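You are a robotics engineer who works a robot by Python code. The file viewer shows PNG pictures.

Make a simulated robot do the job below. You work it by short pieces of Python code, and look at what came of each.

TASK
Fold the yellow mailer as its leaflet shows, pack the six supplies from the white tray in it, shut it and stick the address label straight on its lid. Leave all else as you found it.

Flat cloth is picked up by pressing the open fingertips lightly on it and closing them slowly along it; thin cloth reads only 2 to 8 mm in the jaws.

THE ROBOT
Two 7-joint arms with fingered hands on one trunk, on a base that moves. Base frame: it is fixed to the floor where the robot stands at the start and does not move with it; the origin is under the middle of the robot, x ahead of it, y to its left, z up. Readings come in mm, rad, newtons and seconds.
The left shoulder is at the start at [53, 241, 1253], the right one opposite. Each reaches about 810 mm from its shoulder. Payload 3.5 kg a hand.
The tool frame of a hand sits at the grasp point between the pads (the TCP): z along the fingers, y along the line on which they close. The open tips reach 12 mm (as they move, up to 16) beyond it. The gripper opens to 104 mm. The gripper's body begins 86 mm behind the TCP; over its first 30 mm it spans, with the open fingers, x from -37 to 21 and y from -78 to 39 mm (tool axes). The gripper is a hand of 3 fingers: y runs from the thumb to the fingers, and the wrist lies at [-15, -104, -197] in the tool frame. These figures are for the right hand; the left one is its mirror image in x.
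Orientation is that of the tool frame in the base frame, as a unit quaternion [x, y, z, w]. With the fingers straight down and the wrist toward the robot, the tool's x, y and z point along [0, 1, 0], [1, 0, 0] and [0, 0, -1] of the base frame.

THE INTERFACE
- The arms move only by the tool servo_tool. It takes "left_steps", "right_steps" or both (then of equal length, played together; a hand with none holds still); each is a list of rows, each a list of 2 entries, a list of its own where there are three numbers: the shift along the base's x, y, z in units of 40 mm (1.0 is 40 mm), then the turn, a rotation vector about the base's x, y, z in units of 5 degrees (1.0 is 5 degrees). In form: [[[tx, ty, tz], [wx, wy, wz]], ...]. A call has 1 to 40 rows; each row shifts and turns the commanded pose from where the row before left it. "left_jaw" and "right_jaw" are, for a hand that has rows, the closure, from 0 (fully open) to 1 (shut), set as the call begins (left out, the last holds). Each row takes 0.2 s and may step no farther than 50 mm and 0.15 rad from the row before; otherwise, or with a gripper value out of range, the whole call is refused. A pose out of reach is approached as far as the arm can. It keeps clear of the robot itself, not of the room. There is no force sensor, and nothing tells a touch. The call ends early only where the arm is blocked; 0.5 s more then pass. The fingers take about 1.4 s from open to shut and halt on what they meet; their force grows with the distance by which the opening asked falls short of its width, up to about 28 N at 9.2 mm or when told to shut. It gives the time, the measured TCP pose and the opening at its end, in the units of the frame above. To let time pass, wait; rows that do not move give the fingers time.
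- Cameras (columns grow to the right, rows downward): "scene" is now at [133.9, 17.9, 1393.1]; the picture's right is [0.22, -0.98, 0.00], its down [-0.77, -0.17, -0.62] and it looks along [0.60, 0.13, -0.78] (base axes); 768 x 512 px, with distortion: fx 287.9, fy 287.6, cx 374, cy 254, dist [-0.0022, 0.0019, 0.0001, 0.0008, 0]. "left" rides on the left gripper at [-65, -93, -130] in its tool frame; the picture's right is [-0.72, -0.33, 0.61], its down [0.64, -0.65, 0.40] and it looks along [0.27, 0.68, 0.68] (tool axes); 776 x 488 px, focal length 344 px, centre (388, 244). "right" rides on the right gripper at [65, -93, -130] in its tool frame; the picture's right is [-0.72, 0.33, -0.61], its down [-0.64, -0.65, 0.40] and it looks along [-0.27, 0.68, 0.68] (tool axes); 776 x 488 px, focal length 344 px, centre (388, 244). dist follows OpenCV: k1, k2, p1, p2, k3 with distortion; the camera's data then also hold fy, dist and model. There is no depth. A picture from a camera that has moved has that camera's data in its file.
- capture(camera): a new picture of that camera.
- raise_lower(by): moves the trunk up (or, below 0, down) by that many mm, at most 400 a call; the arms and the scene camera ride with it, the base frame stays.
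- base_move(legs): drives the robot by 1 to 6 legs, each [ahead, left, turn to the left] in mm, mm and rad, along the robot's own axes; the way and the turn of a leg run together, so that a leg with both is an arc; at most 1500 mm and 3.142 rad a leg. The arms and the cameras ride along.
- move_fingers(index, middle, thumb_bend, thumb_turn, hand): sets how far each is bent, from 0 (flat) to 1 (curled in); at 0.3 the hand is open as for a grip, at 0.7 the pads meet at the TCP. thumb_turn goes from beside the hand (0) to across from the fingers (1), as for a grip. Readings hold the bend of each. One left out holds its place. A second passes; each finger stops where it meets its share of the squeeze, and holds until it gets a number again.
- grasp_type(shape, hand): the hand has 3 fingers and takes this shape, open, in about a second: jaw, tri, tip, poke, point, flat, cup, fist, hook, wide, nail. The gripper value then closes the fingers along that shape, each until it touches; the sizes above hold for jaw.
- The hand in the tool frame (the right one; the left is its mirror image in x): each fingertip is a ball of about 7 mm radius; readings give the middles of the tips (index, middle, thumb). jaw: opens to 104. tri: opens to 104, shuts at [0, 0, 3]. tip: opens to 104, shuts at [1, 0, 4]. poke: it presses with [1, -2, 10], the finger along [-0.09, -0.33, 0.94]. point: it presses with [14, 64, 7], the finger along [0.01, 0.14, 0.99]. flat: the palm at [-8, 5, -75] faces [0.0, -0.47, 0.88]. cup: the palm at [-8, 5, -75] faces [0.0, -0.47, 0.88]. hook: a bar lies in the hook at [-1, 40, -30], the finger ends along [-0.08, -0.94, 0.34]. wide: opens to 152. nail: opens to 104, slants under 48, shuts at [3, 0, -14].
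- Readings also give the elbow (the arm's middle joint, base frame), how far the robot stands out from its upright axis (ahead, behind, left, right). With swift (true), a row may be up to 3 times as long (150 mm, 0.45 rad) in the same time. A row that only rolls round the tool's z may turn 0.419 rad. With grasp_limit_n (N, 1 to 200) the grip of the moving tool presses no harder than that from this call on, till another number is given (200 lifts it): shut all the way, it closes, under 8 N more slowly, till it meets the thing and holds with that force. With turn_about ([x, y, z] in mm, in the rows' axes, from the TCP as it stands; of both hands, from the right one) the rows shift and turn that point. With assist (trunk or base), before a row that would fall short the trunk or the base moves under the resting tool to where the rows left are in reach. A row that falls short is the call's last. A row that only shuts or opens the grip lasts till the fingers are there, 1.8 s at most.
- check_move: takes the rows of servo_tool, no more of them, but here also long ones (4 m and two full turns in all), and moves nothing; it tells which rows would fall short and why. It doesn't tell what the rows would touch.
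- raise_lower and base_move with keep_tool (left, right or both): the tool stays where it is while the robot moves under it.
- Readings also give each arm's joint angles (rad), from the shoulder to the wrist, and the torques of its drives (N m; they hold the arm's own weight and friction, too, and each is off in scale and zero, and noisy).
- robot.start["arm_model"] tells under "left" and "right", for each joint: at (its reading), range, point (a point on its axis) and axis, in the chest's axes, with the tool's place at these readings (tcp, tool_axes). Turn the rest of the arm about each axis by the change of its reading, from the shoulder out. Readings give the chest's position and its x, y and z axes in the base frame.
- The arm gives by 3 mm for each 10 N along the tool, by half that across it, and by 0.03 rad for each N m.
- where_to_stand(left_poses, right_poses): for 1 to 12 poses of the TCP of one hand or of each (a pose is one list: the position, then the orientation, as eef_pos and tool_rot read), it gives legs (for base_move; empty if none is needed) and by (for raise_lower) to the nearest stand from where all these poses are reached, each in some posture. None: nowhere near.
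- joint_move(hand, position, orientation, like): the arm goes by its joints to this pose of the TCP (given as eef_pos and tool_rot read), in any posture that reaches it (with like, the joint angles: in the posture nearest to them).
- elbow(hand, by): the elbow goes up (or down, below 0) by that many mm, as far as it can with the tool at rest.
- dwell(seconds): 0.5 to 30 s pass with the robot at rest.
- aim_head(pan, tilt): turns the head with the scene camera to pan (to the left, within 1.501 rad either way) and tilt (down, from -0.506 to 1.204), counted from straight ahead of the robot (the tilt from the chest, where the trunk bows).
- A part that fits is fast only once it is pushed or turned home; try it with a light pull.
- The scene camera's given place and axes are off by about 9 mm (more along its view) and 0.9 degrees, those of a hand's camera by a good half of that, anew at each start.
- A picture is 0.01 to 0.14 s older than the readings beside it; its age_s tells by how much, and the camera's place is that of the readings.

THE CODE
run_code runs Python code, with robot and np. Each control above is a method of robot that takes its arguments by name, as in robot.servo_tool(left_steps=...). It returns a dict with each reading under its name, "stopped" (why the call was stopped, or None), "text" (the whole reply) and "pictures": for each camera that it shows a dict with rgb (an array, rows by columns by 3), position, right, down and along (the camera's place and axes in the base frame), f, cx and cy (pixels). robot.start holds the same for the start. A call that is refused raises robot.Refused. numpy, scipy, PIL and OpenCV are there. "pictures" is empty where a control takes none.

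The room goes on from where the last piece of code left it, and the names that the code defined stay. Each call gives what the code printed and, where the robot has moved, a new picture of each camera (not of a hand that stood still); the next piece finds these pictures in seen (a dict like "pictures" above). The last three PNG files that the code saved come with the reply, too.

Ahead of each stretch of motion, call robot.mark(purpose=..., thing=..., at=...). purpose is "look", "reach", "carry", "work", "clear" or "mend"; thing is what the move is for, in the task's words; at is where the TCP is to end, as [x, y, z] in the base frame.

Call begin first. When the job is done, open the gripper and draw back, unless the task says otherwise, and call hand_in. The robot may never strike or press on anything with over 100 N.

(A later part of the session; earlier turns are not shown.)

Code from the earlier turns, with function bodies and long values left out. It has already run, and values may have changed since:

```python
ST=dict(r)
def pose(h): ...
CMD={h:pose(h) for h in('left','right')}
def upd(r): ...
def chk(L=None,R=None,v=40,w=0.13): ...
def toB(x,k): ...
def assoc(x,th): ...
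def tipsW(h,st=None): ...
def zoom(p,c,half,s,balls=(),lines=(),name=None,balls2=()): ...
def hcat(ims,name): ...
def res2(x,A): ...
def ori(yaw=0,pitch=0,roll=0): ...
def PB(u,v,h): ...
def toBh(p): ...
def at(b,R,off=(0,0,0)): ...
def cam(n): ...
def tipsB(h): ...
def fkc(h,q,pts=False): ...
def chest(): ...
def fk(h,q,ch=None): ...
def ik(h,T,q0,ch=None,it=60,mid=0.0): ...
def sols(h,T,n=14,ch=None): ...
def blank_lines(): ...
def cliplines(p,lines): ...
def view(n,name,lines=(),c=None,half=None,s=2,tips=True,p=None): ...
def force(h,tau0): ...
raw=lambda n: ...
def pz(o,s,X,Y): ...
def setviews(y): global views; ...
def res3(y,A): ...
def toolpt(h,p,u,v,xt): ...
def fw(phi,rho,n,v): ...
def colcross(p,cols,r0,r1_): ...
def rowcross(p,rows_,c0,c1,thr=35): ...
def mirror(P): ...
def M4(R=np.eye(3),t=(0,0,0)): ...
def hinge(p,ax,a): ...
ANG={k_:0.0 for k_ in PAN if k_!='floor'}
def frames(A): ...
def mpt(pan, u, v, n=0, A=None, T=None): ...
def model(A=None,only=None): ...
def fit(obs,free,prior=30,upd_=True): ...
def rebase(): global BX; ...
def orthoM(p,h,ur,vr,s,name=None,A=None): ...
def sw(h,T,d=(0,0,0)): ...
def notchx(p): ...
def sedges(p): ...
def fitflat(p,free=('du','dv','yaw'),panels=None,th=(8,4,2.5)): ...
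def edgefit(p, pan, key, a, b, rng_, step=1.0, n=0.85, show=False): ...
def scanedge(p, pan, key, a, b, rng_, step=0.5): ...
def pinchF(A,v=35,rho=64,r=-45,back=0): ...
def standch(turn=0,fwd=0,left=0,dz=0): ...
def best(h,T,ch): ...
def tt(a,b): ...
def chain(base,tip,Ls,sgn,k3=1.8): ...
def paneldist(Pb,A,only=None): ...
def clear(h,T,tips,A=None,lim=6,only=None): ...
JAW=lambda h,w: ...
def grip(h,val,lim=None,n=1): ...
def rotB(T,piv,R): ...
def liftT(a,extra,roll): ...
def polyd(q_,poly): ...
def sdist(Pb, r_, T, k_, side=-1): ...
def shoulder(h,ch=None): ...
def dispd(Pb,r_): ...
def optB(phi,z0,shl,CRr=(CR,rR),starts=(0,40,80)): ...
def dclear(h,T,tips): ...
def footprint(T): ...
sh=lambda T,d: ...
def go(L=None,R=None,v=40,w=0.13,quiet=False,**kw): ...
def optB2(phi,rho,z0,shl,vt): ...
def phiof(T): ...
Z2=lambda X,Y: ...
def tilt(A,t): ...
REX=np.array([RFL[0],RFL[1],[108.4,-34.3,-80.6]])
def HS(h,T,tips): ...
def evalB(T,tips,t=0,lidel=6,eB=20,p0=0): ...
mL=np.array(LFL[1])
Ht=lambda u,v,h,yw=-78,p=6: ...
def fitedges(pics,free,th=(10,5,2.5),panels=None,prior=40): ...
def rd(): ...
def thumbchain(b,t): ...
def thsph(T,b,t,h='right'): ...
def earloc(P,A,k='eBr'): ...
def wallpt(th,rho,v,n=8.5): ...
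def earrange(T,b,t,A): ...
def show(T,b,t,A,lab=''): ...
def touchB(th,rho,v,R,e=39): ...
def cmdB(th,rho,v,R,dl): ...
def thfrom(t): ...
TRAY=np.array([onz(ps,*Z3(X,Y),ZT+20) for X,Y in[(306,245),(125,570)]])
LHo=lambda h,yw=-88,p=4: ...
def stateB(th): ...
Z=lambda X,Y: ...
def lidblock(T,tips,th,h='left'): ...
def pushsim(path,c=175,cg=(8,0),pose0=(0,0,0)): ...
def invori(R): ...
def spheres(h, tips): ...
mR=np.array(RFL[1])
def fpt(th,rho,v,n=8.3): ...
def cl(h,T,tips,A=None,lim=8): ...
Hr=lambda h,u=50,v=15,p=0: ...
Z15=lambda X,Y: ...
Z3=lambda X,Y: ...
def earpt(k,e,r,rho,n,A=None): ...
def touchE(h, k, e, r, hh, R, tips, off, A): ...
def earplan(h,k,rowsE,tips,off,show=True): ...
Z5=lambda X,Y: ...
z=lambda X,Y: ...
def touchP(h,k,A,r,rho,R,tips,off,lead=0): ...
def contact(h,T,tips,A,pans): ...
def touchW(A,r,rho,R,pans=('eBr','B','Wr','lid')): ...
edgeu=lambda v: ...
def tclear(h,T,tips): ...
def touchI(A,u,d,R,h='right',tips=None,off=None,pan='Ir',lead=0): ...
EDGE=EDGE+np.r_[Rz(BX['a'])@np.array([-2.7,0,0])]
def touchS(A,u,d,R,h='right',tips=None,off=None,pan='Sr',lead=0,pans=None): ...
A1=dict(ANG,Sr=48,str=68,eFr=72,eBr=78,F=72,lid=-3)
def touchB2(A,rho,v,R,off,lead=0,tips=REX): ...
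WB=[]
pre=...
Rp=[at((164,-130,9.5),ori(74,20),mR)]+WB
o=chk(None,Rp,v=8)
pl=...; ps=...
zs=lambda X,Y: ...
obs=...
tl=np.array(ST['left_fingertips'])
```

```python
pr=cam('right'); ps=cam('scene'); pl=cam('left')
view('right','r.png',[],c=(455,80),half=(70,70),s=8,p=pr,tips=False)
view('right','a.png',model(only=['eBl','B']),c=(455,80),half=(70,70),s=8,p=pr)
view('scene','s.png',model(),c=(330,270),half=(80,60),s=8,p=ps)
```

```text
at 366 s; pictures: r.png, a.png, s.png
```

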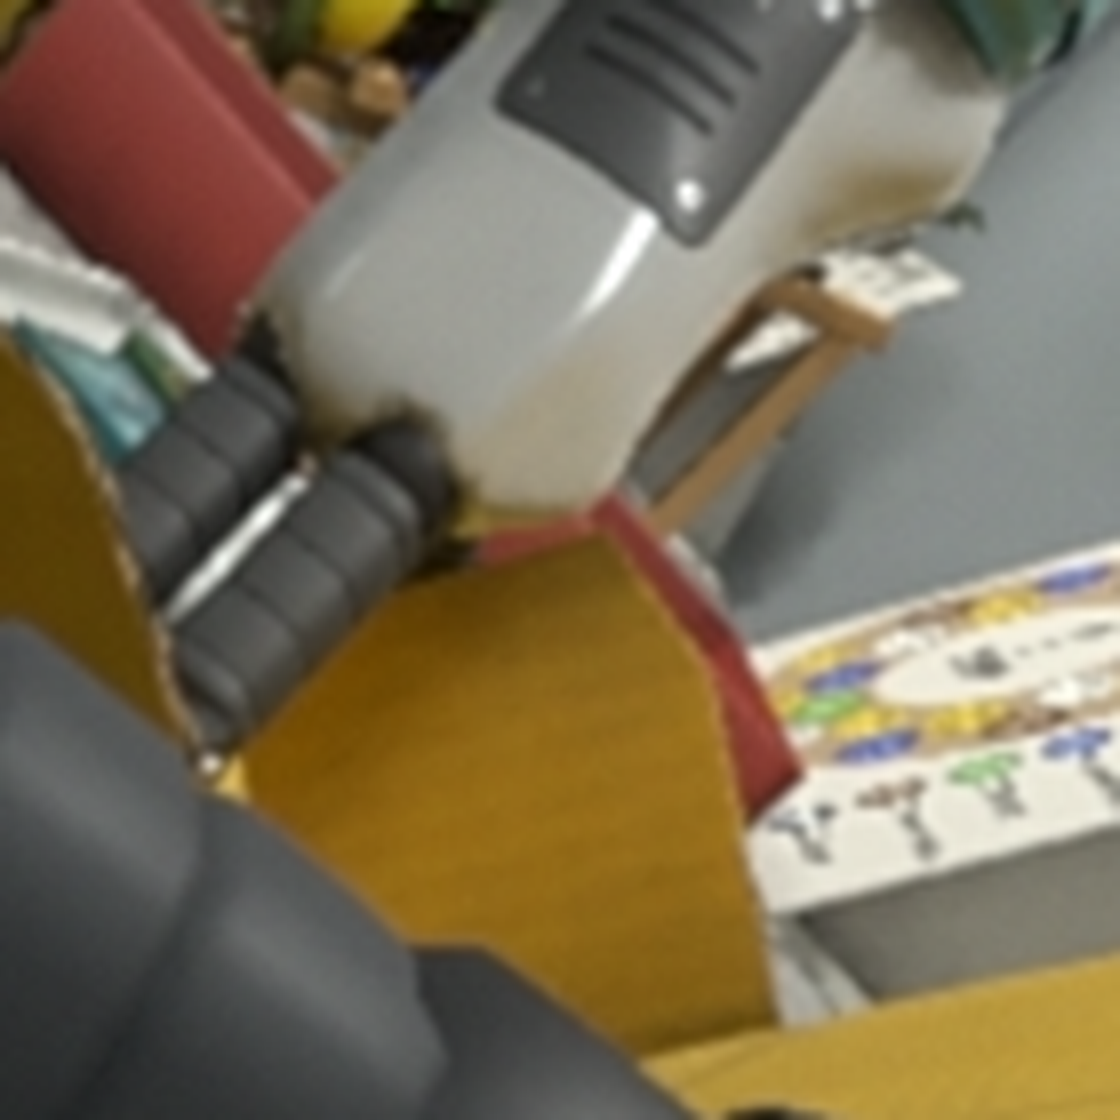

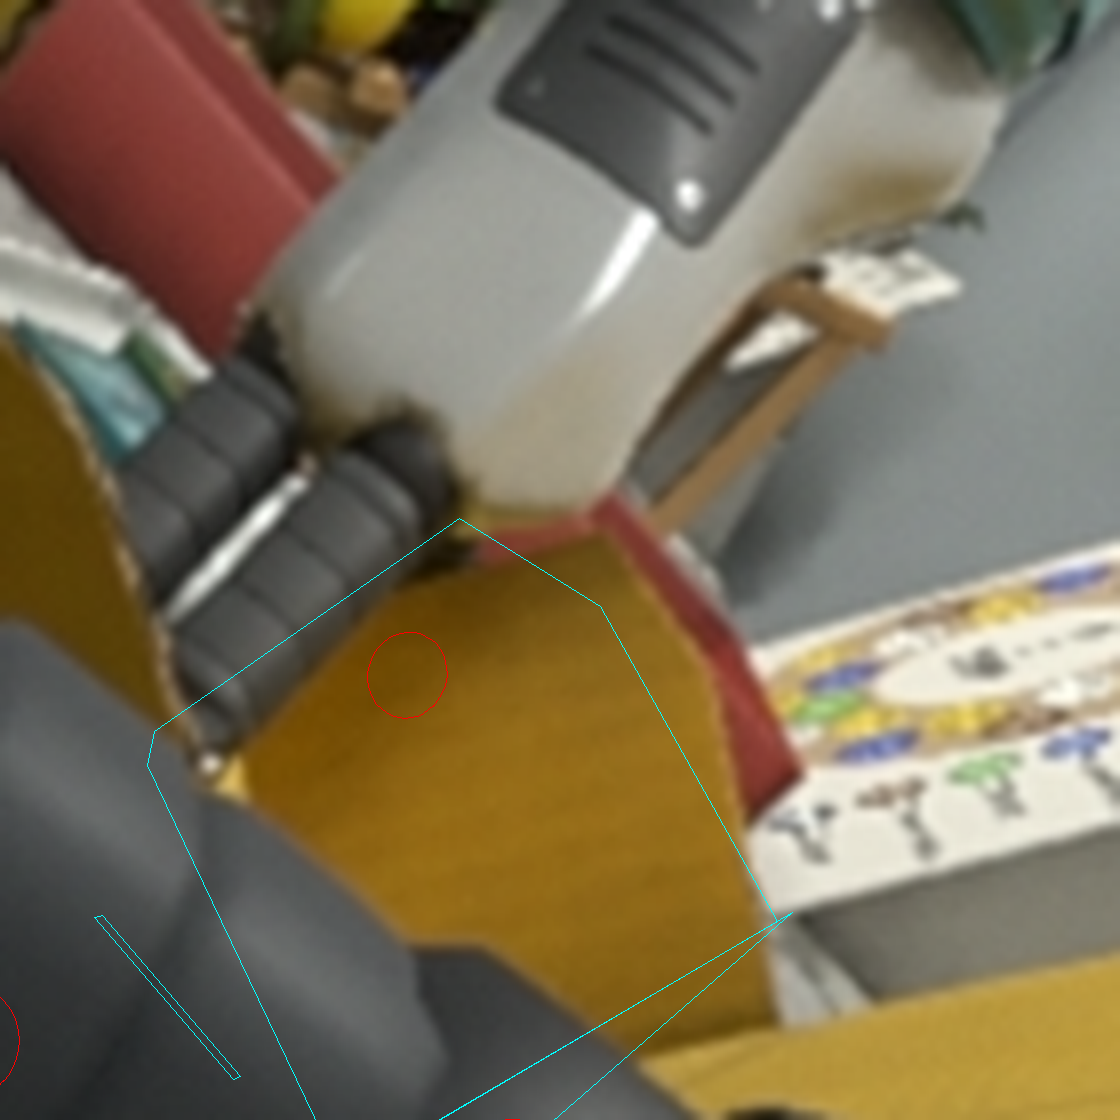

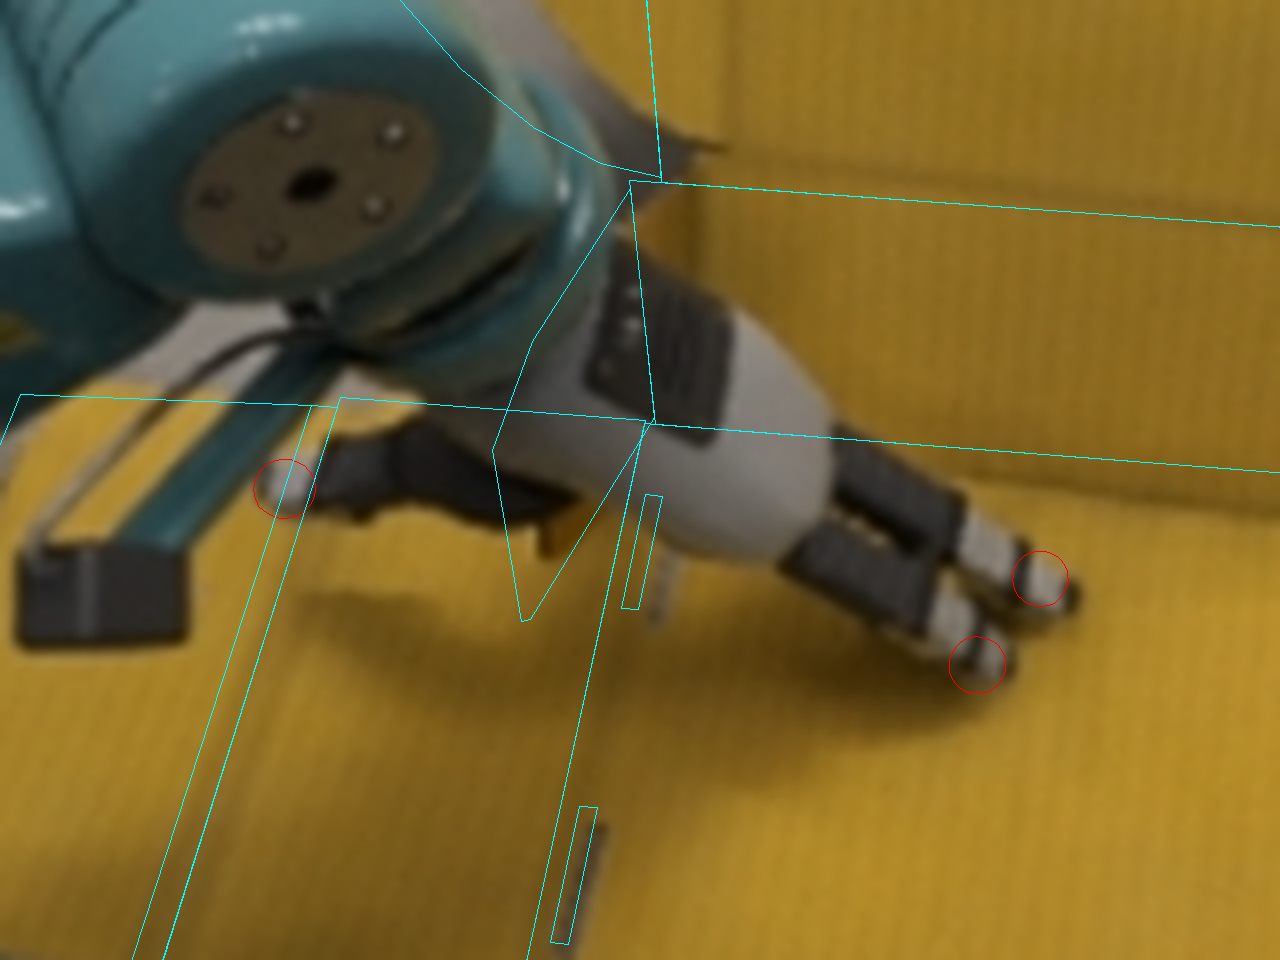

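```python
pr=cam('right'); ps=cam('scene'); pl=cam('left')
view('scene','s.png',model(),c=(400,240),half=(200,150),s=3.4,p=ps)
view('left','l.png',model(),p=pl); view('right','r.png',model(),p=pr)
```

```text
at 366 s; pictures: s.png, l.png, r.png
```

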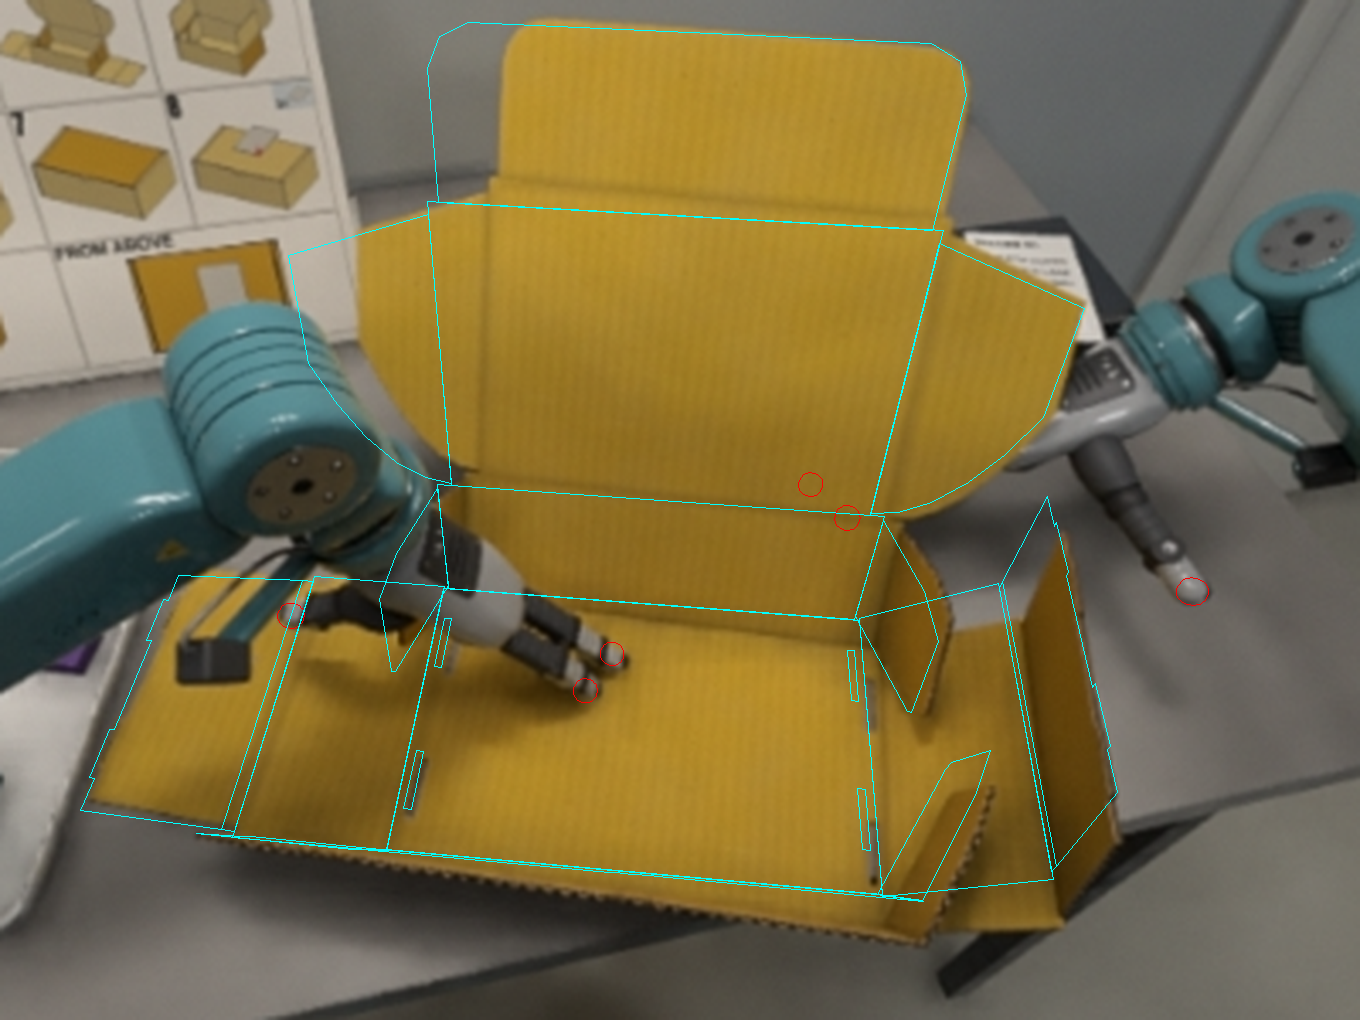

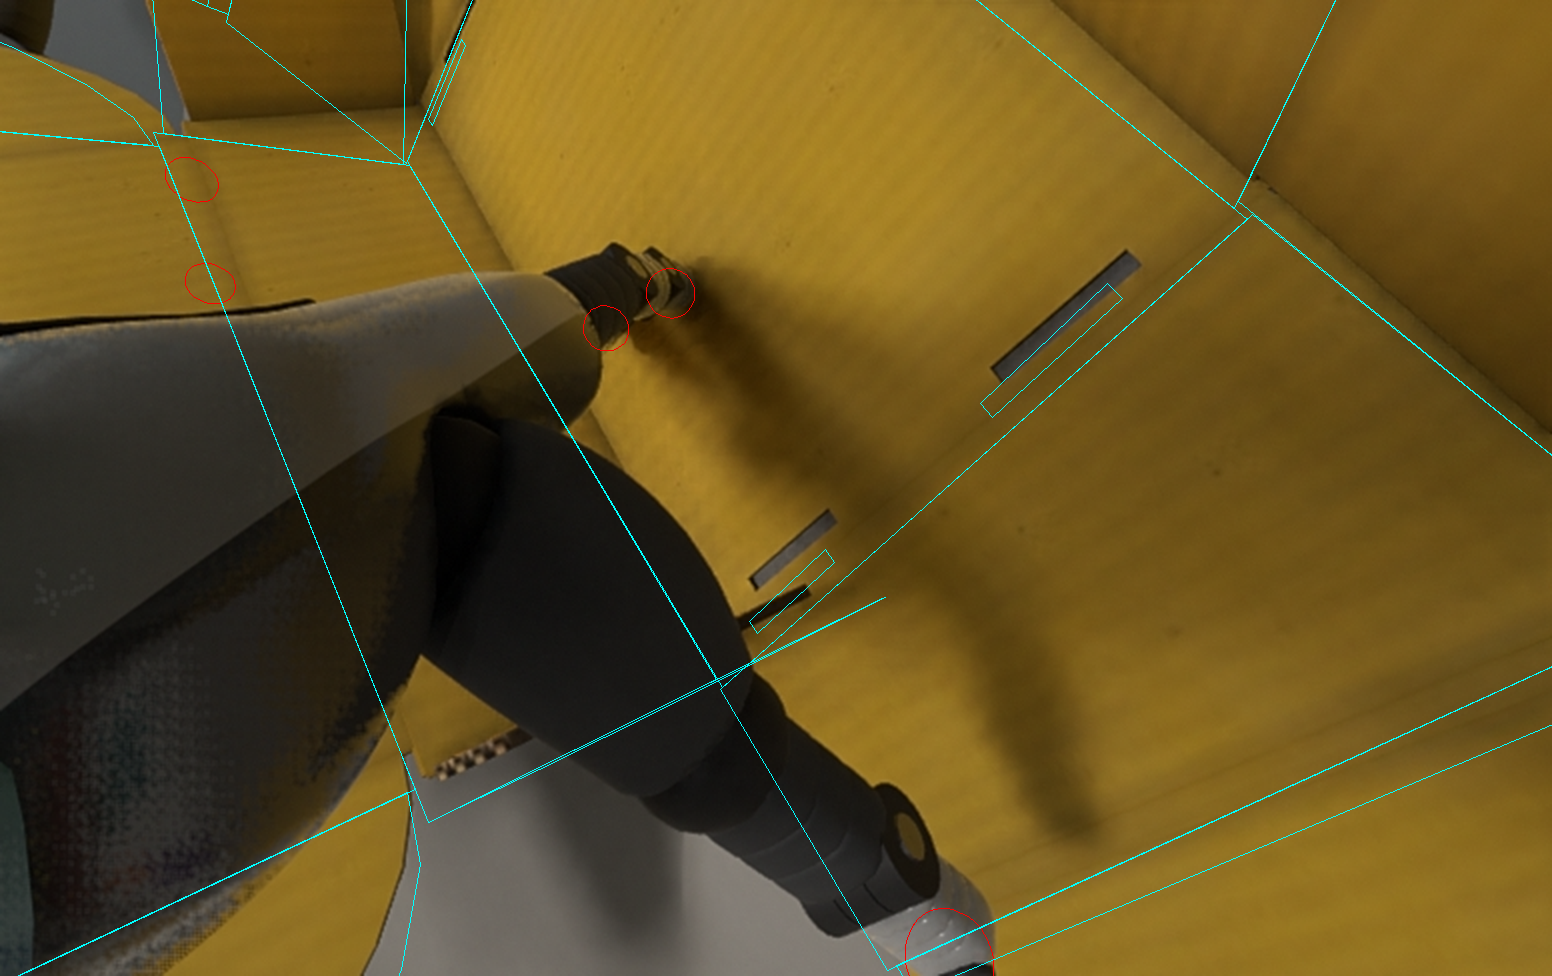

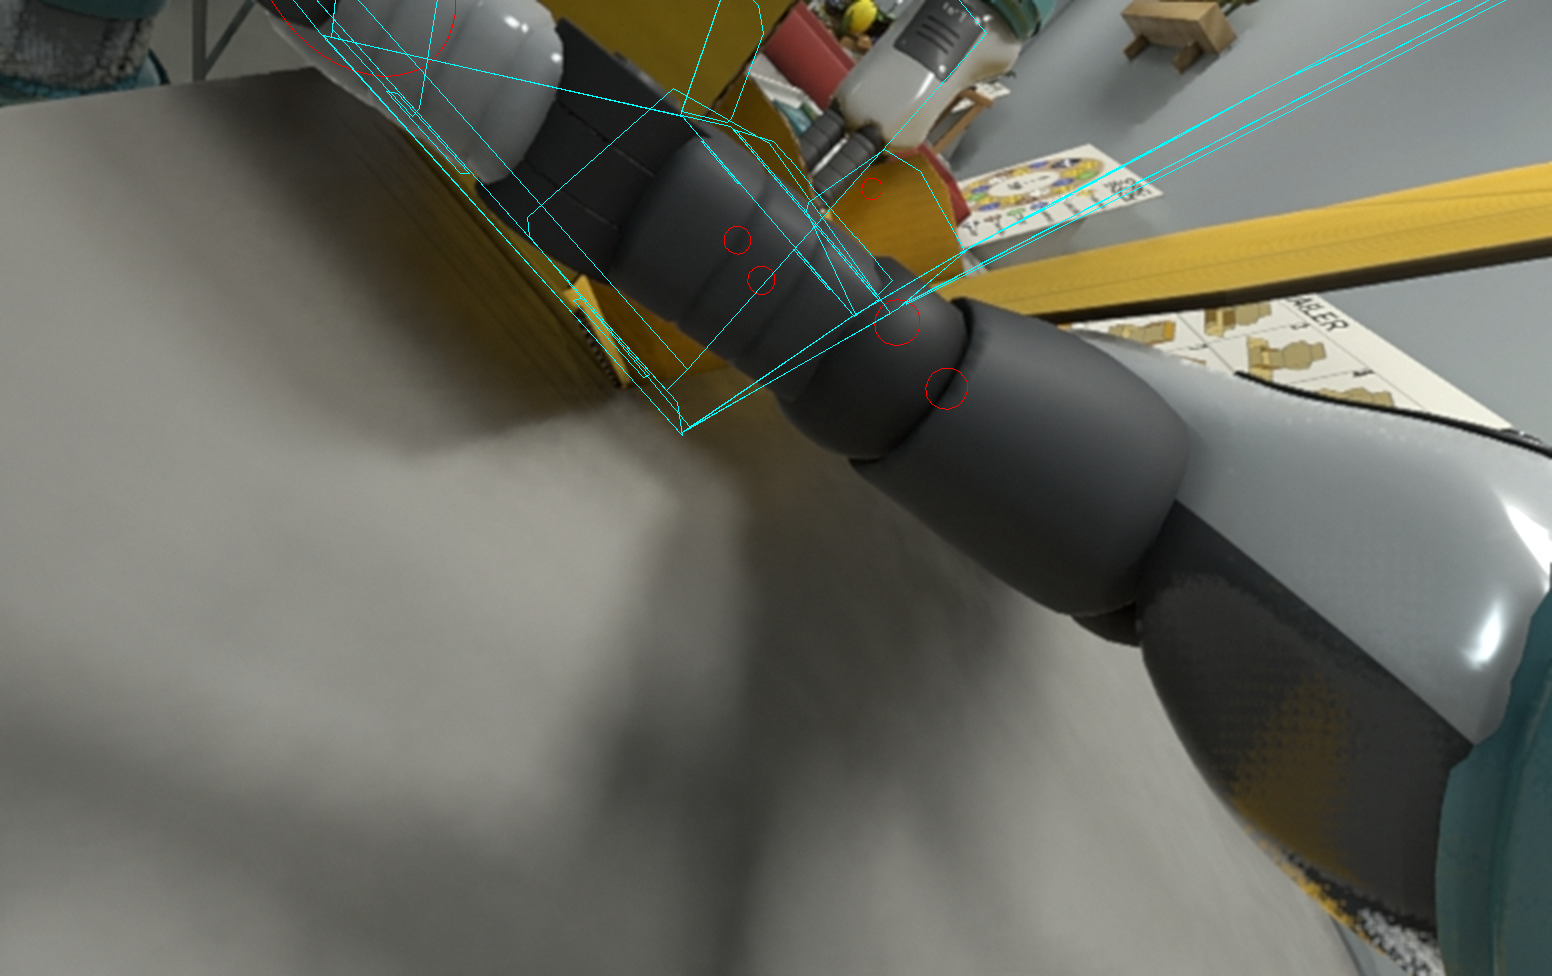

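```python
zs=lambda X,Y:pz((200,90),3.4,X,Y)
obs=[(pl,z(1126,250),('floor',-62,122)),(pl,z(1142,264),('floor',-62,126.3)),(pl,z(1002,383),('floor',-27.5,126.3)),(pl,z(755,589),('floor',62,126.3)),(pl,z(828,510),('floor',27.5,122)),(pl,z(446,61),('floor',62,-124)),(pl,z(184,121),('B',168,-128)),(pl,z(808,590),('eBl',91,208)),(pl,z(425,778),('eBl',165.5,128)),
(ps,zs(1118,840),('Ir',-79,-302)),(ps,zs(1064,532),('Ir',79,-302)),(ps,zs(1062,927),('Sr',-86,-215)),(ps,zs(927,944),('eFr',-165.5,-128)),(ps,zs(992,787),('eFr',-149,-208)),(ps,zs(930,713),('eBr',91,-208)),(ps,zs(953,220),('lid',332,-120)),(ps,zs(490,180),('lid',332,120)),(ps,zs(1085,303),('Wr',300,-193.5)),(ps,zs(90,800),('Il',-79,302)),(pr,z(921,146),('eBl',149,208)),(pr,z(627,388),('Sr',86,-131))]
ANG.update(yaw=-11,B=66,du=-18)
fit(obs,['du','dv','yaw','Sr','str','F','eFr','eBr','eBl','B','lid'],prior=100)
view('scene','s.png',model(),c=(400,240),half=(200,150),s=3.4,p=ps)
o=robot.capture(camera='left'); print({k:o[k] for k in o if k.startswith('left')})
print(toBh(CMD['left'][0]),invori(CMD['left'][1]))
```

```text
{'du': -23.2, 'dv': -0.7, 'yaw': -9.7, 'Sr': 39.3, 'str': 57.2, 'F': 72.5, 'eFr': 66.1, 'eBr': 77.0, 'eBl': 78.4, 'B': 62.0, 'lid': -4.1} res [0.5 0.2 0.6 1.6 0.3 1.3 5.1 1.2 2.3 1.3 0.9 0.5 0.3 0.1 2.1 1.2 0.8 0.1 1.5 3.6 4.1]
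{}
[ 33.86 137.74  17.31] (np.float64(-90.5), np.float64(-26.0), np.float64(15.0))
at 366 s; pictures: s.png
```

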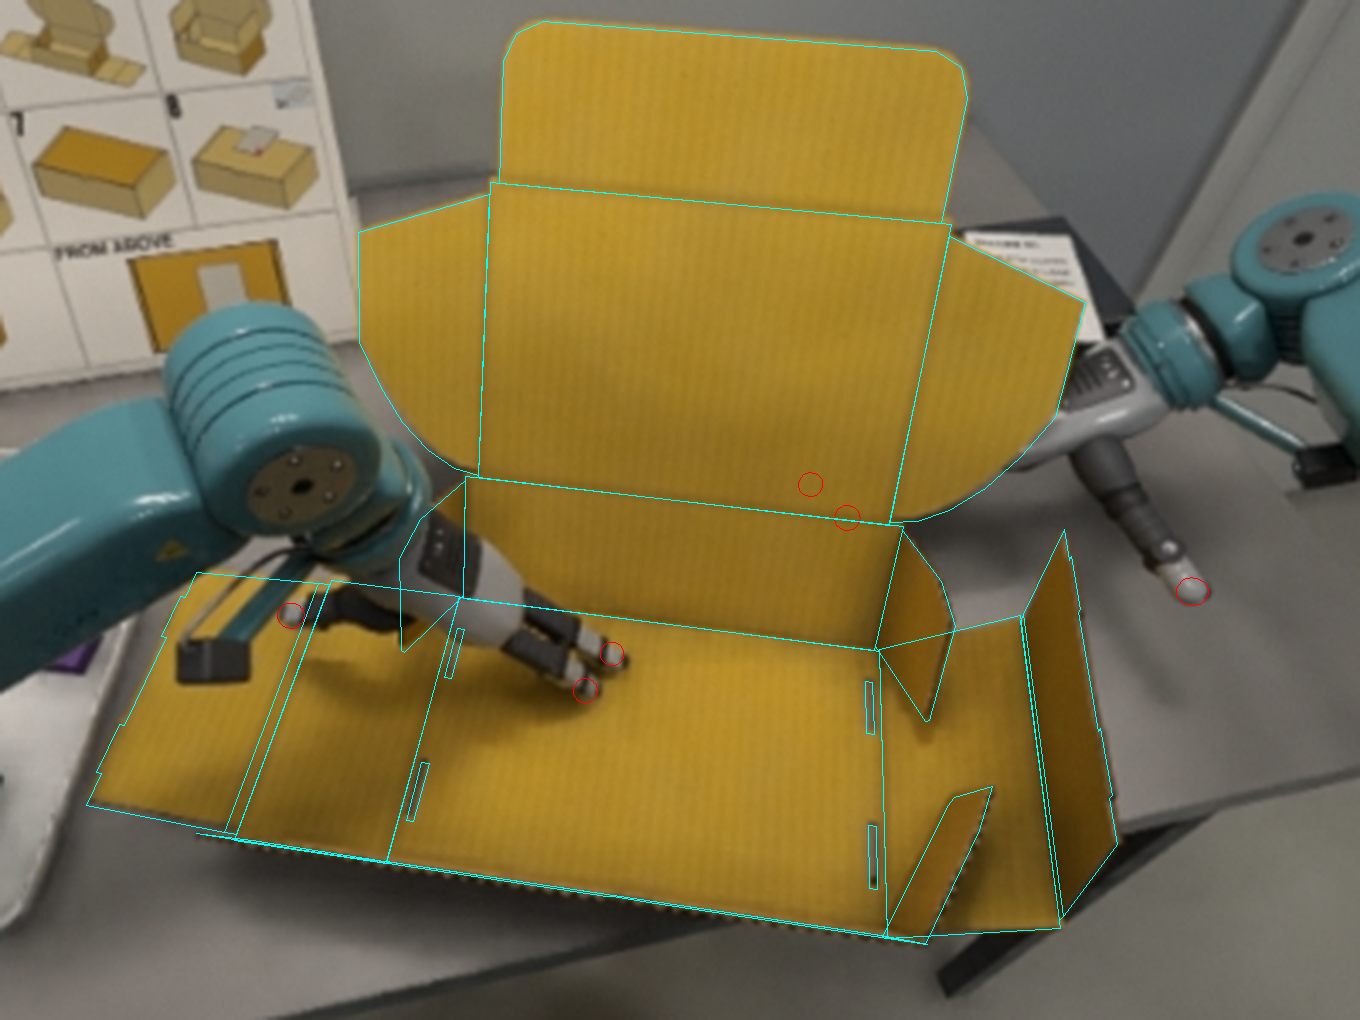

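```python
rebase(); E=toBh(EDGE); print(E,toBh(TRAY))
print('L cmd',toBh(CMD['left'][0]+CMD['left'][1]@mL),invori(CMD['left'][1]),tipsB('left'),toBh(pose('left')[0]))
print('R cmd',toBh(CMD['right'][0]+CMD['right'][1]@mR),invori(CMD['right'][1]),tipsB('right'))
print(contact('right',CMD['right'],REX,ANG,('B','eBr','Wr','lid')))
WB=[]
for th,rho,v,yw,p in [(66,80,-85,106,16),(73,82,-80,105,16),(80,84,-78,105,16),(88,84,-78,105,16)]:
    A=dict(ANG,B=th,lid=-1); R=ori(yw,p); b,c=touchB2(A,rho,v,R,mR); T=at(b,R,mR); WB.append(T); print(th,b.round(),c,cl('right',T,REX,A,12),dclear('right',T,REX),sw('right',T)[0])
```

```text
{'o': array([463.04, 283.76,   0.  ]), 'a': np.float64(-26.61011132646742)}
[[-221.15  300.9     0.  ]
 [  25.8  -344.05    0.  ]] [[ 146.9   327.88   20.  ]
 [-121.18  294.57   20.  ]]
L cmd [ 54.6   44.23 -10.  ] (np.float64(-80.8), np.float64(-26.0), np.float64(15.0)) [[ 28.5  41.4   5.9]
 [ 55.3  29.3   6.1]
 [ 26.8 207.   51. ]] [ 37.35 146.16  22.6 ]
R cmd [151.8  -76.71  67.35] (np.float64(106.7), np.float64(15.0), np.float64(-0.0)) [[ 124.1  -95.3   74.2]
 [ 151.4  -75.3   68.2]
 [  82.  -264.6   97.8]]
(-6.5, 'Wr', 'idx1', array([ 199., -123.,   -3.]))
66 [145. -85.  61.] (-0.1, 'Wr', 'idx1', array([ 189., -131.,   -9.])) {'B': ('idx3', 3.2), 'lid': ('idx2', 0.9), 'eBr': ('idx2', 11.5), 'Wr': ('idx1', -0.1)} ('wrist', 80.5) 546
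73 [136. -80.  71.] (-0.5, 'Wr', 'idx1', array([ 193., -126.,   -9.])) {'B': ('idx3', 1.8), 'lid': ('idx2', -0.3), 'Wr': ('idx1', -0.5)} ('palm', 94.9) 530
80 [125. -78.  79.] (-0.3, 'lid', 'idx2', array([ 183., -103.,   -8.])) {'B': ('idx3', 0.4), 'lid': ('idx2', -0.3), 'Wr': ('idx1', 1.3)} ('wrist', 107.0) 517
88 [114. -78.  84.] (-0.2, 'lid', 'idx3', array([171., -93.,  -7.])) {'B': ('idx3', 1.1), 'lid': ('idx3', -0.2), 'Wr': ('idx2', 4.2)} ('wrist', 118.9) 505
at 366 s; pictures: none, as the robot has not moved
```

```python
Lp=[at((54.6,42,-17),ori(-80.8,-31,15),mL)]
Rp=[None,at((140,-78,74),ori(106,15),mR),at((128,-78,80),ori(105,16),mR)]
o=chk(Lp,Rp,v=[5,6,6])
if 'every row' in o['text']:
    robot.mark(purpose='mend',thing='back wall of the mailer',at=Rp[-1][0].tolist())
    go(Lp,Rp,v=[5,6,6])
    print(tipsB('left'),tipsB('right'),toBh(pose('left')[0]),invori(pose('left')[1]),ST['left_bend'])
    ANG.update(B=77)
    import time; time.sleep(1.0)
    ps=view('scene','s.png',model(),c=(400,240),half=(200,150),s=3.4)
    pl=view('left','l.png',model()); pr=view('right','r.png',model(only=['eBl','B']))
```

```text
every row is in reach
left fingertips at the last pose, as now bent (base frame): [[506.0, 309.0, 810.0], [518.0, 289.0, 808.0], [574.0, 451.0, 877.0]]
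right fingertips at the last pose, as now bent (base frame): [[523.0, 147.0, 900.0], [542.0, 158.0, 901.0], [393.0, 23.0, 927.0]]
left [554.7 389.3 850.6] err [-1.3 -5.8  9.6] rot err [-4.5  1.4 -1.1] w 152.0 q [0.908, 0.422, -1.04, 1.883, -2.34, 1.602, 2.56]
right [510.5  62.5 855.2] err [-2.4 -2.1  0.8] rot err [-0.7  0.  -0.2] w 166.7 q [0.857, 0.62, -0.571, 1.141, 1.721, -1.555, -1.506]
[[ 34.7  37.6   6. ]
 [ 64.1  29.1   5.2]
 [ 26.  195.   60.4]] [[ 106.2  -92.8   92.6]
 [ 127.   -78.2   80.5]
 [  52.2 -265.9  106.9]] [ 34.68 135.42  28.9 ] (np.float64(-81.8), np.float64(-26.3), np.float64(15.1)) [0.0, 0.0, 0.28, 0.98]
at 369 s; pictures: scene, right, left, s.png, l.png, r.png
```

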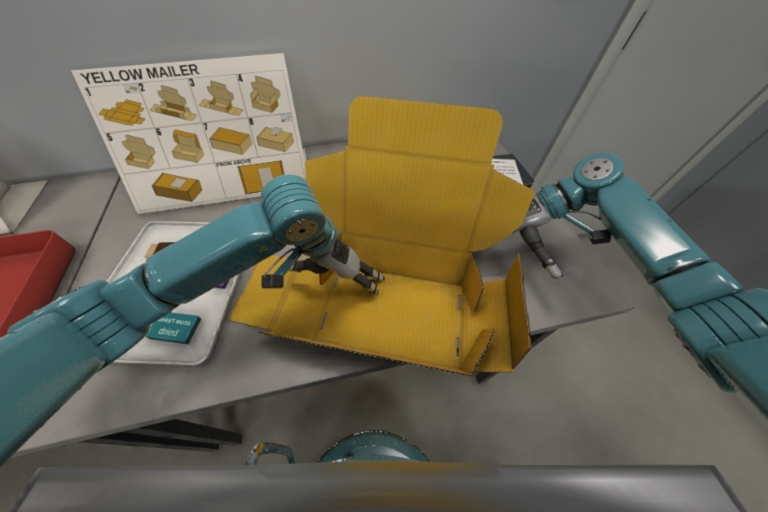

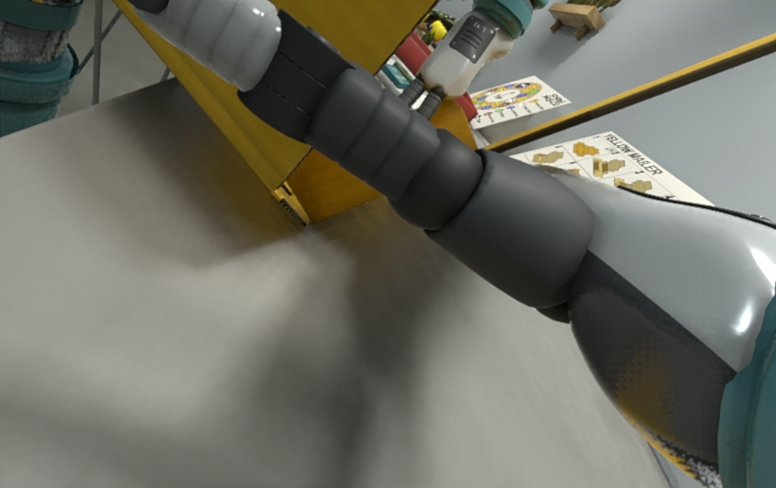

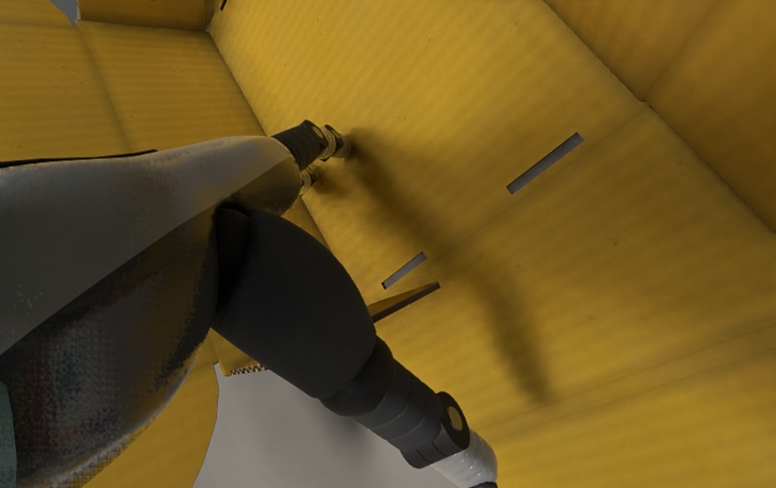

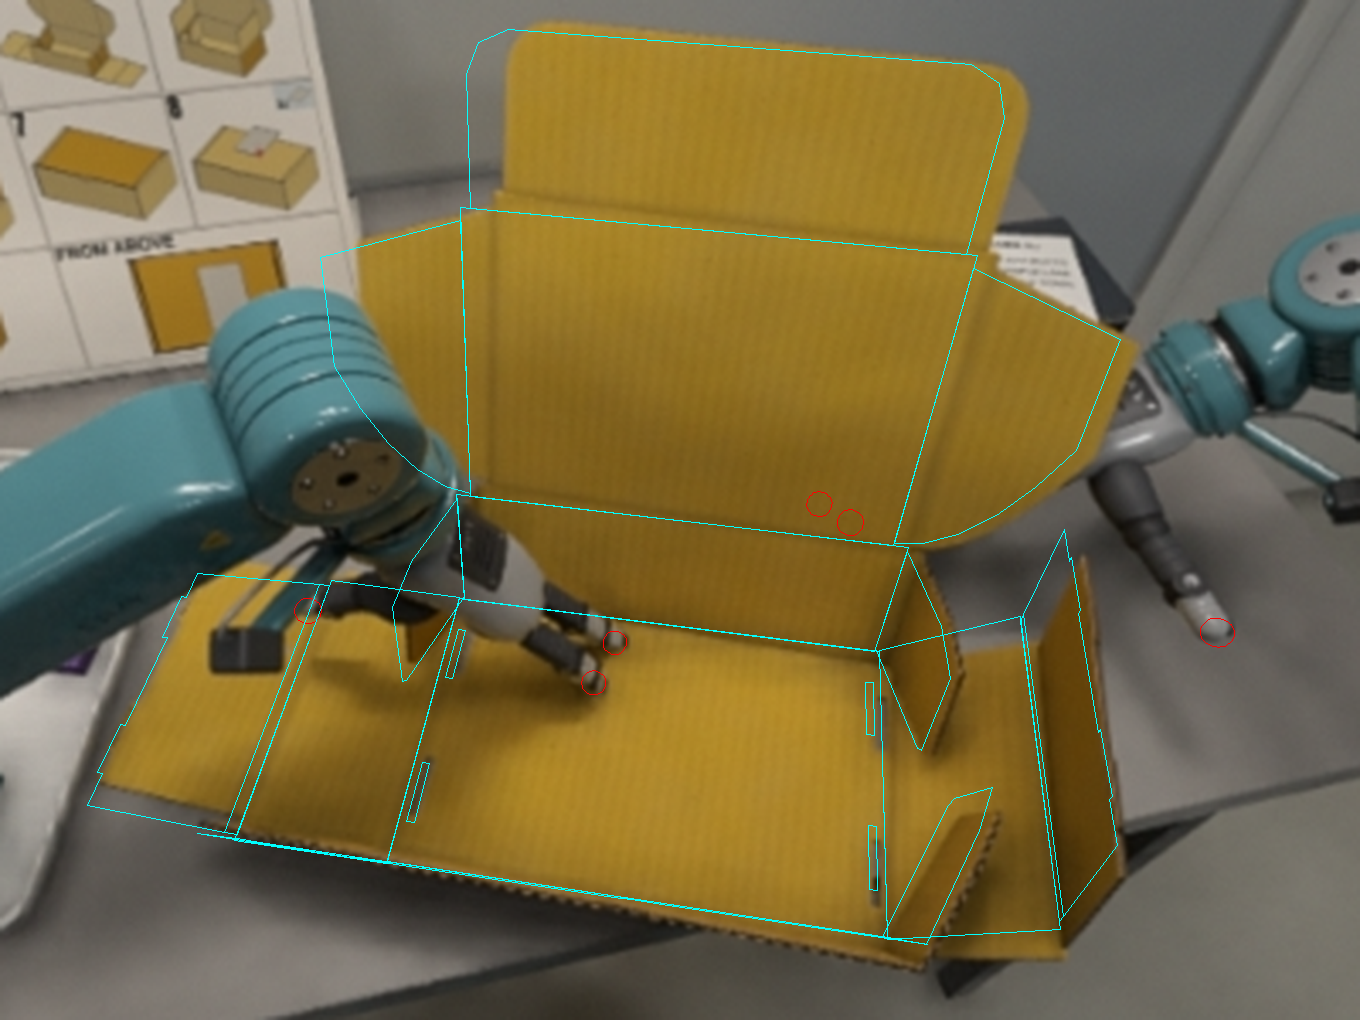

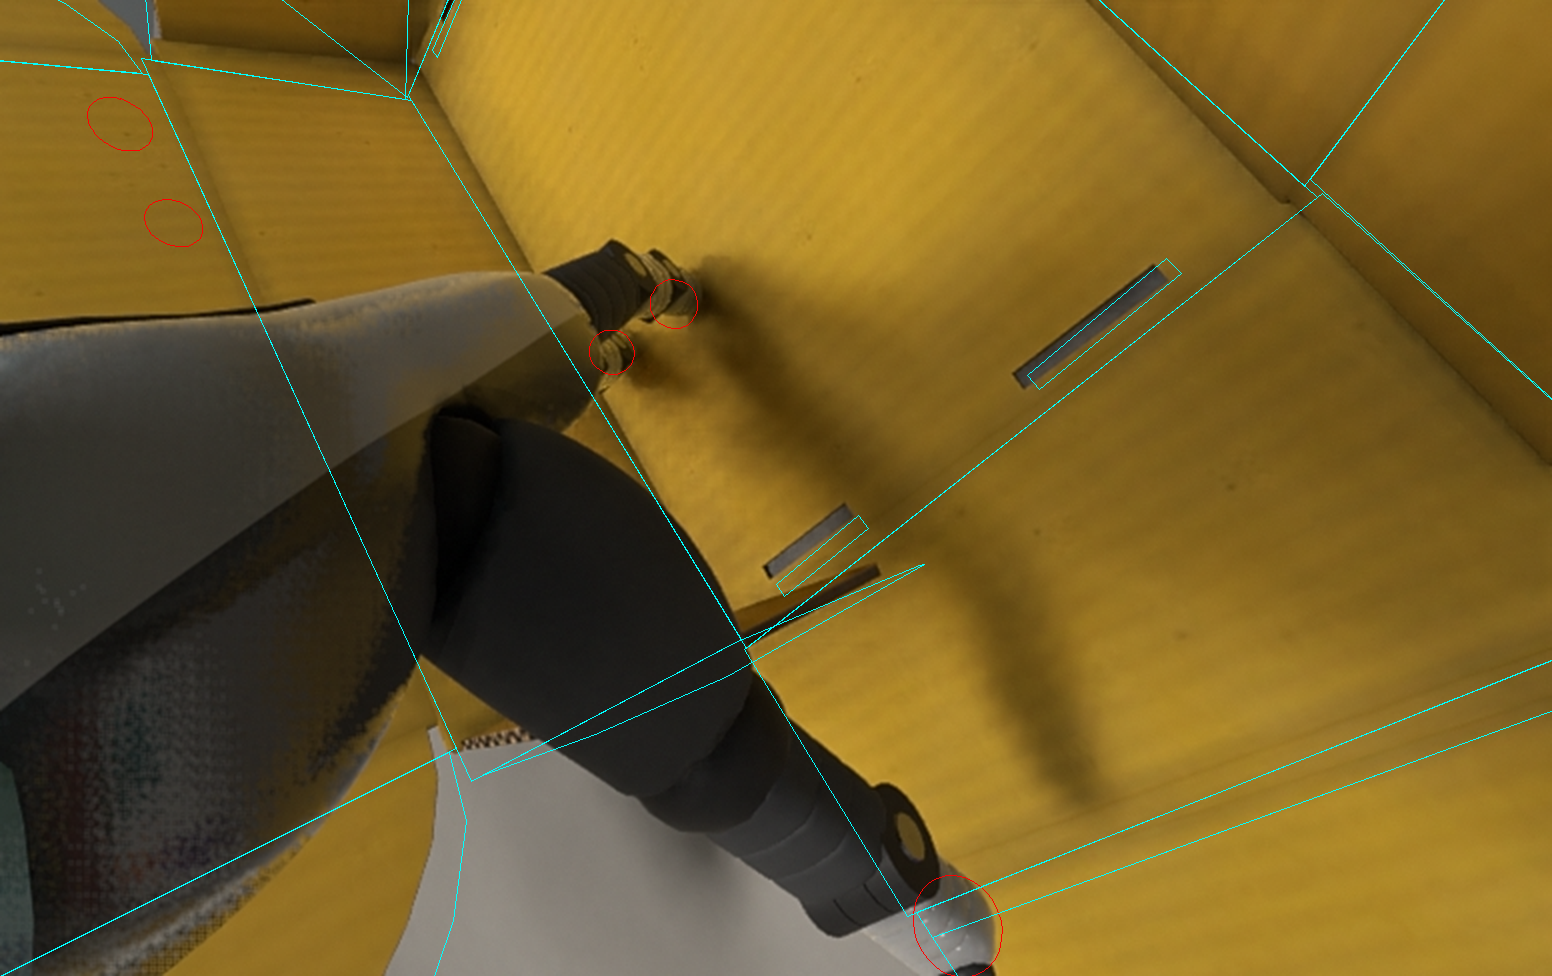

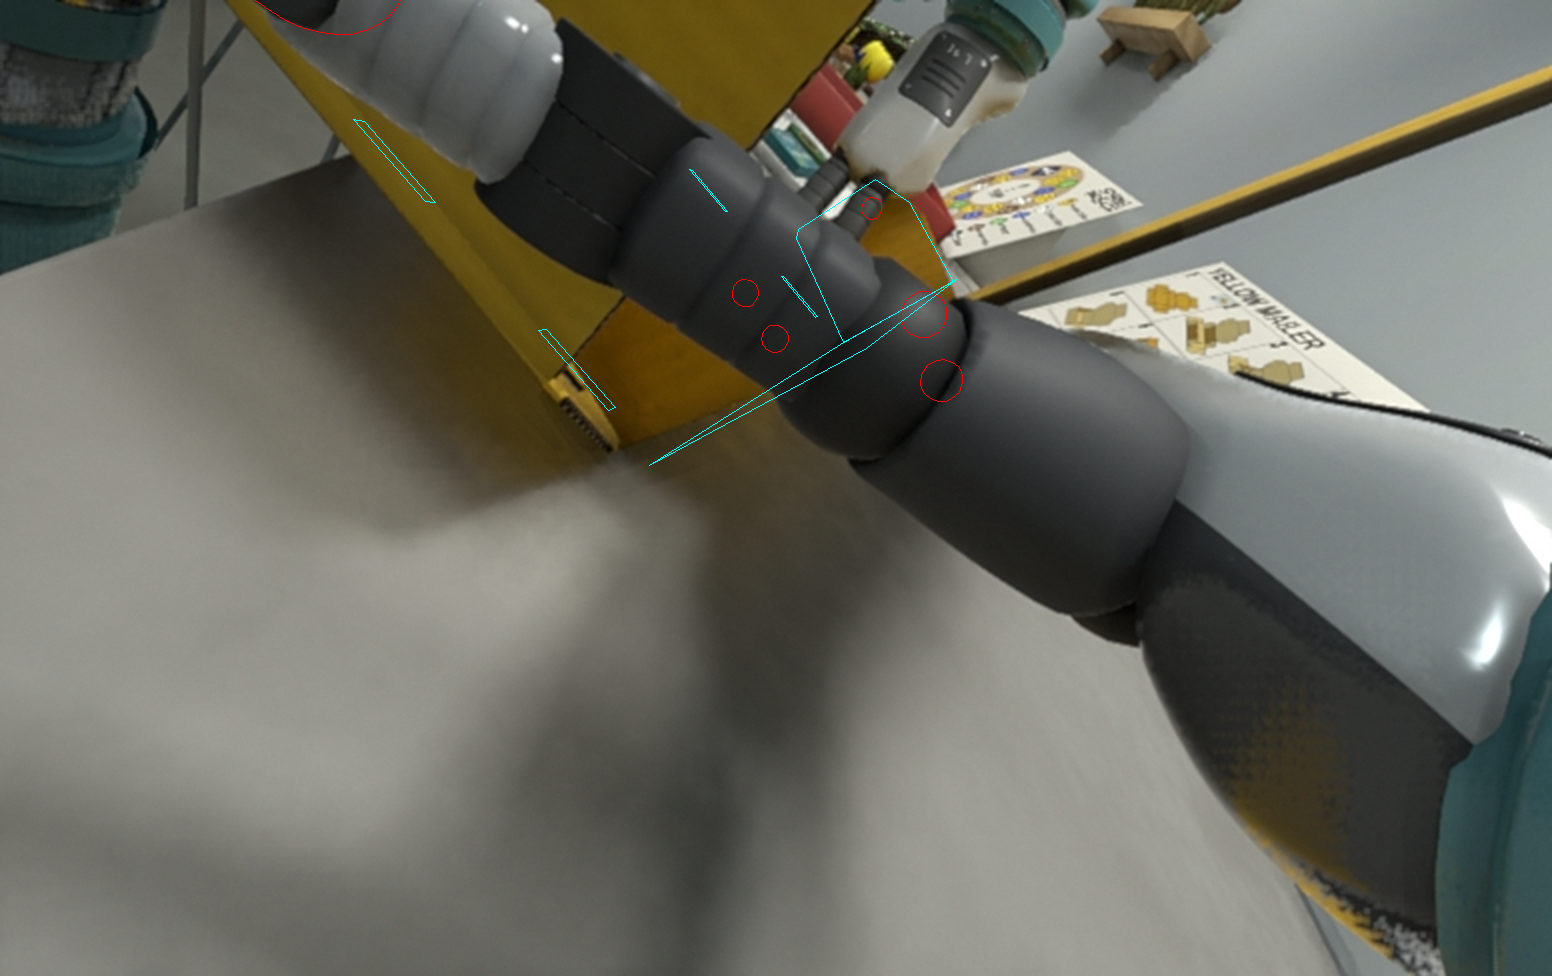

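```python
obs=[(pl,z(1156,264),('floor',-62,122)),(pl,z(1167,279),('floor',-62,126.3)),(pl,z(1023,388),('floor',-27.5,126.3)),(pl,z(770,578),('floor',62,126.3)),(pl,z(845,504),('floor',27.5,122)),(pl,z(158,40),('B',168,-128)),(pl,z(878,570),('eBl',91,208)),
(ps,zs(1126,874),('Ir',-79,-302)),(ps,zs(1083,556),('Ir',79,-302)),(ps,zs(1066,958),('Sr',-86,-215)),(ps,zs(924,970),('eFr',-165.5,-128)),(ps,zs(1000,814),('eFr',-149,-208)),(ps,zs(934,756),('eBr',91,-208)),(ps,zs(1001,256),('lid',332,-120)),(ps,zs(495,190),('lid',332,120)),(ps,zs(1139,344),('Wr',300,-193.5)),(ps,zs(101,783),('Il',-79,302)),(pr,z(618,450),('Sr',86,-131))]
fit(obs,['du','dv','yaw','Sr','str','F','eFr','eBr','eBl','B','lid'],prior=100); rebase(); E=toBh(EDGE); print(E,toBh(TRAY))
print(toBh(CMD['right'][0]+CMD['right'][1]@mR),invori(CMD['right'][1]))
Rp=[]
for th,rho,v,yw,p in [(60,78,-85,106,17),(50,78,-98,100,19),(40,78,-112,94,20)]:
    A=dict(ANG,B=th,lid=-3); R=ori(yw,p); b,c=touchB2(A,rho,v,R,mR); T=at(b,R,mR); Rp.append(T); print(th,b.round(),c,dclear('right',T,REX),sw('right',T)[0])
Rp+=[at((163,-150,28),ori(90,20),mR),at((150,-200,40),ori(88,17),mR)]
for T in Rp[-2:]: print(cl('right',T,REX,dict(ANG,B=35),15),dclear('right',T,REX),sw('right',T)[0])
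o=chk(None,Rp,v=14)
```

```text
{'du': -3.8, 'dv': -3.7, 'yaw': -2.7, 'Sr': 38.6, 'str': 57.8, 'F': 71.8, 'eFr': 65.7, 'eBr': 77.1, 'eBl': 78.2, 'B': 70.8, 'lid': -2.1} res [0.7 0.6 0.9 1.1 0.4 6.9 0.3 1.1 0.6 0.7 0.2 0.2 0.7 1.1 1.5 0.3 1.3 2.1]
{'o': array([457.99, 282.1 ,   0.  ]), 'a': np.float64(-29.336923971469314)}
[[-231.63  293.95    0.  ]
 [  45.73 -338.52    0.  ]] [[ 134.72  338.42   20.  ]
 [-131.47  292.38   20.  ]]
[135.15 -67.91  80.  ] (np.float64(107.7), np.float64(16.0), np.float64(0.0))
60 [152. -85.  52.] (-0.1, 'Wr', 'idx1', array([ 185., -132.,   -9.])) ('wrist', 84.6) 545
50 [164. -98.  36.] (-0.2, 'Wr', 'idx1', array([ 176., -145.,   -9.])) ('palm', 88.3) 547
40 [ 163. -112.   28.] (-0.3, 'Wr', 'mid1', array([ 182., -149.,   -9.])) ('palm', 104.0) 532
{'Wr': ('mid2', 10.3)} ('mid1', 113.0) 526
{} ('mid3', 129.7) 511
every row is in reach
right fingertips at the last pose, as now bent (base frame): [[474.0, 35.0, 874.0], [490.0, 35.0, 861.0], [304.0, -42.0, 885.0]]
at 369 s; pictures: scene
```

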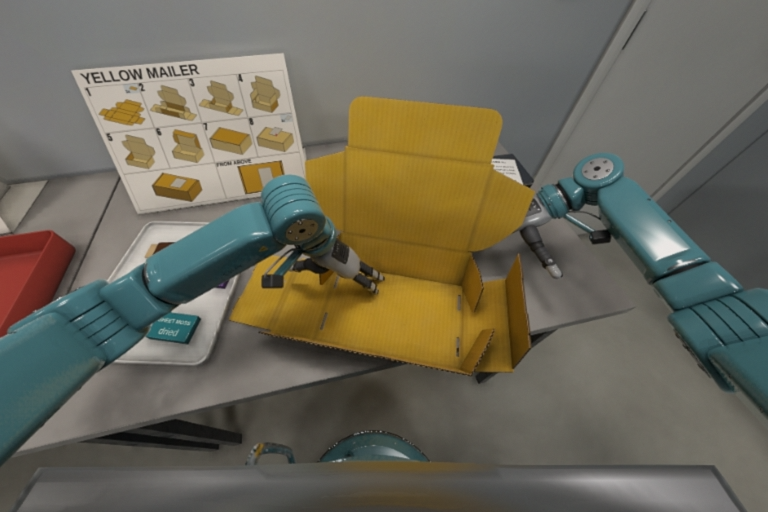

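```python
robot.mark(purpose='mend',thing='back wall of the mailer',at=Rp[2][0].tolist())
go(None,Rp[:3],v=14)
time.sleep(1.0)
print(tipsB('left'),tipsB('right'))
ANG.update(B=42,lid=-3)
ps=view('scene','s.png',model(),c=(400,240),half=(200,150),s=3.4)
pl=view('left','l.png',model())
```

```text
right [495.4  23.2 796.3] err [-0.7 -2.2  0.1] rot err [-0.5  0.2  0.2] w 165.7 q [0.682, 0.658, -0.452, 1.047, 1.777, -1.4, -1.609]
[[ 37.8  43.8   6.3]
 [ 71.3  38.7   7.4]
 [ 24.1 198.3  62.7]] [[ 142.4 -126.6   29.1]
 [ 163.7 -113.1   28.7]
 [  55.8 -284.1   43.3]]
at 371 s; pictures: scene, right, left, s.png, l.png
```

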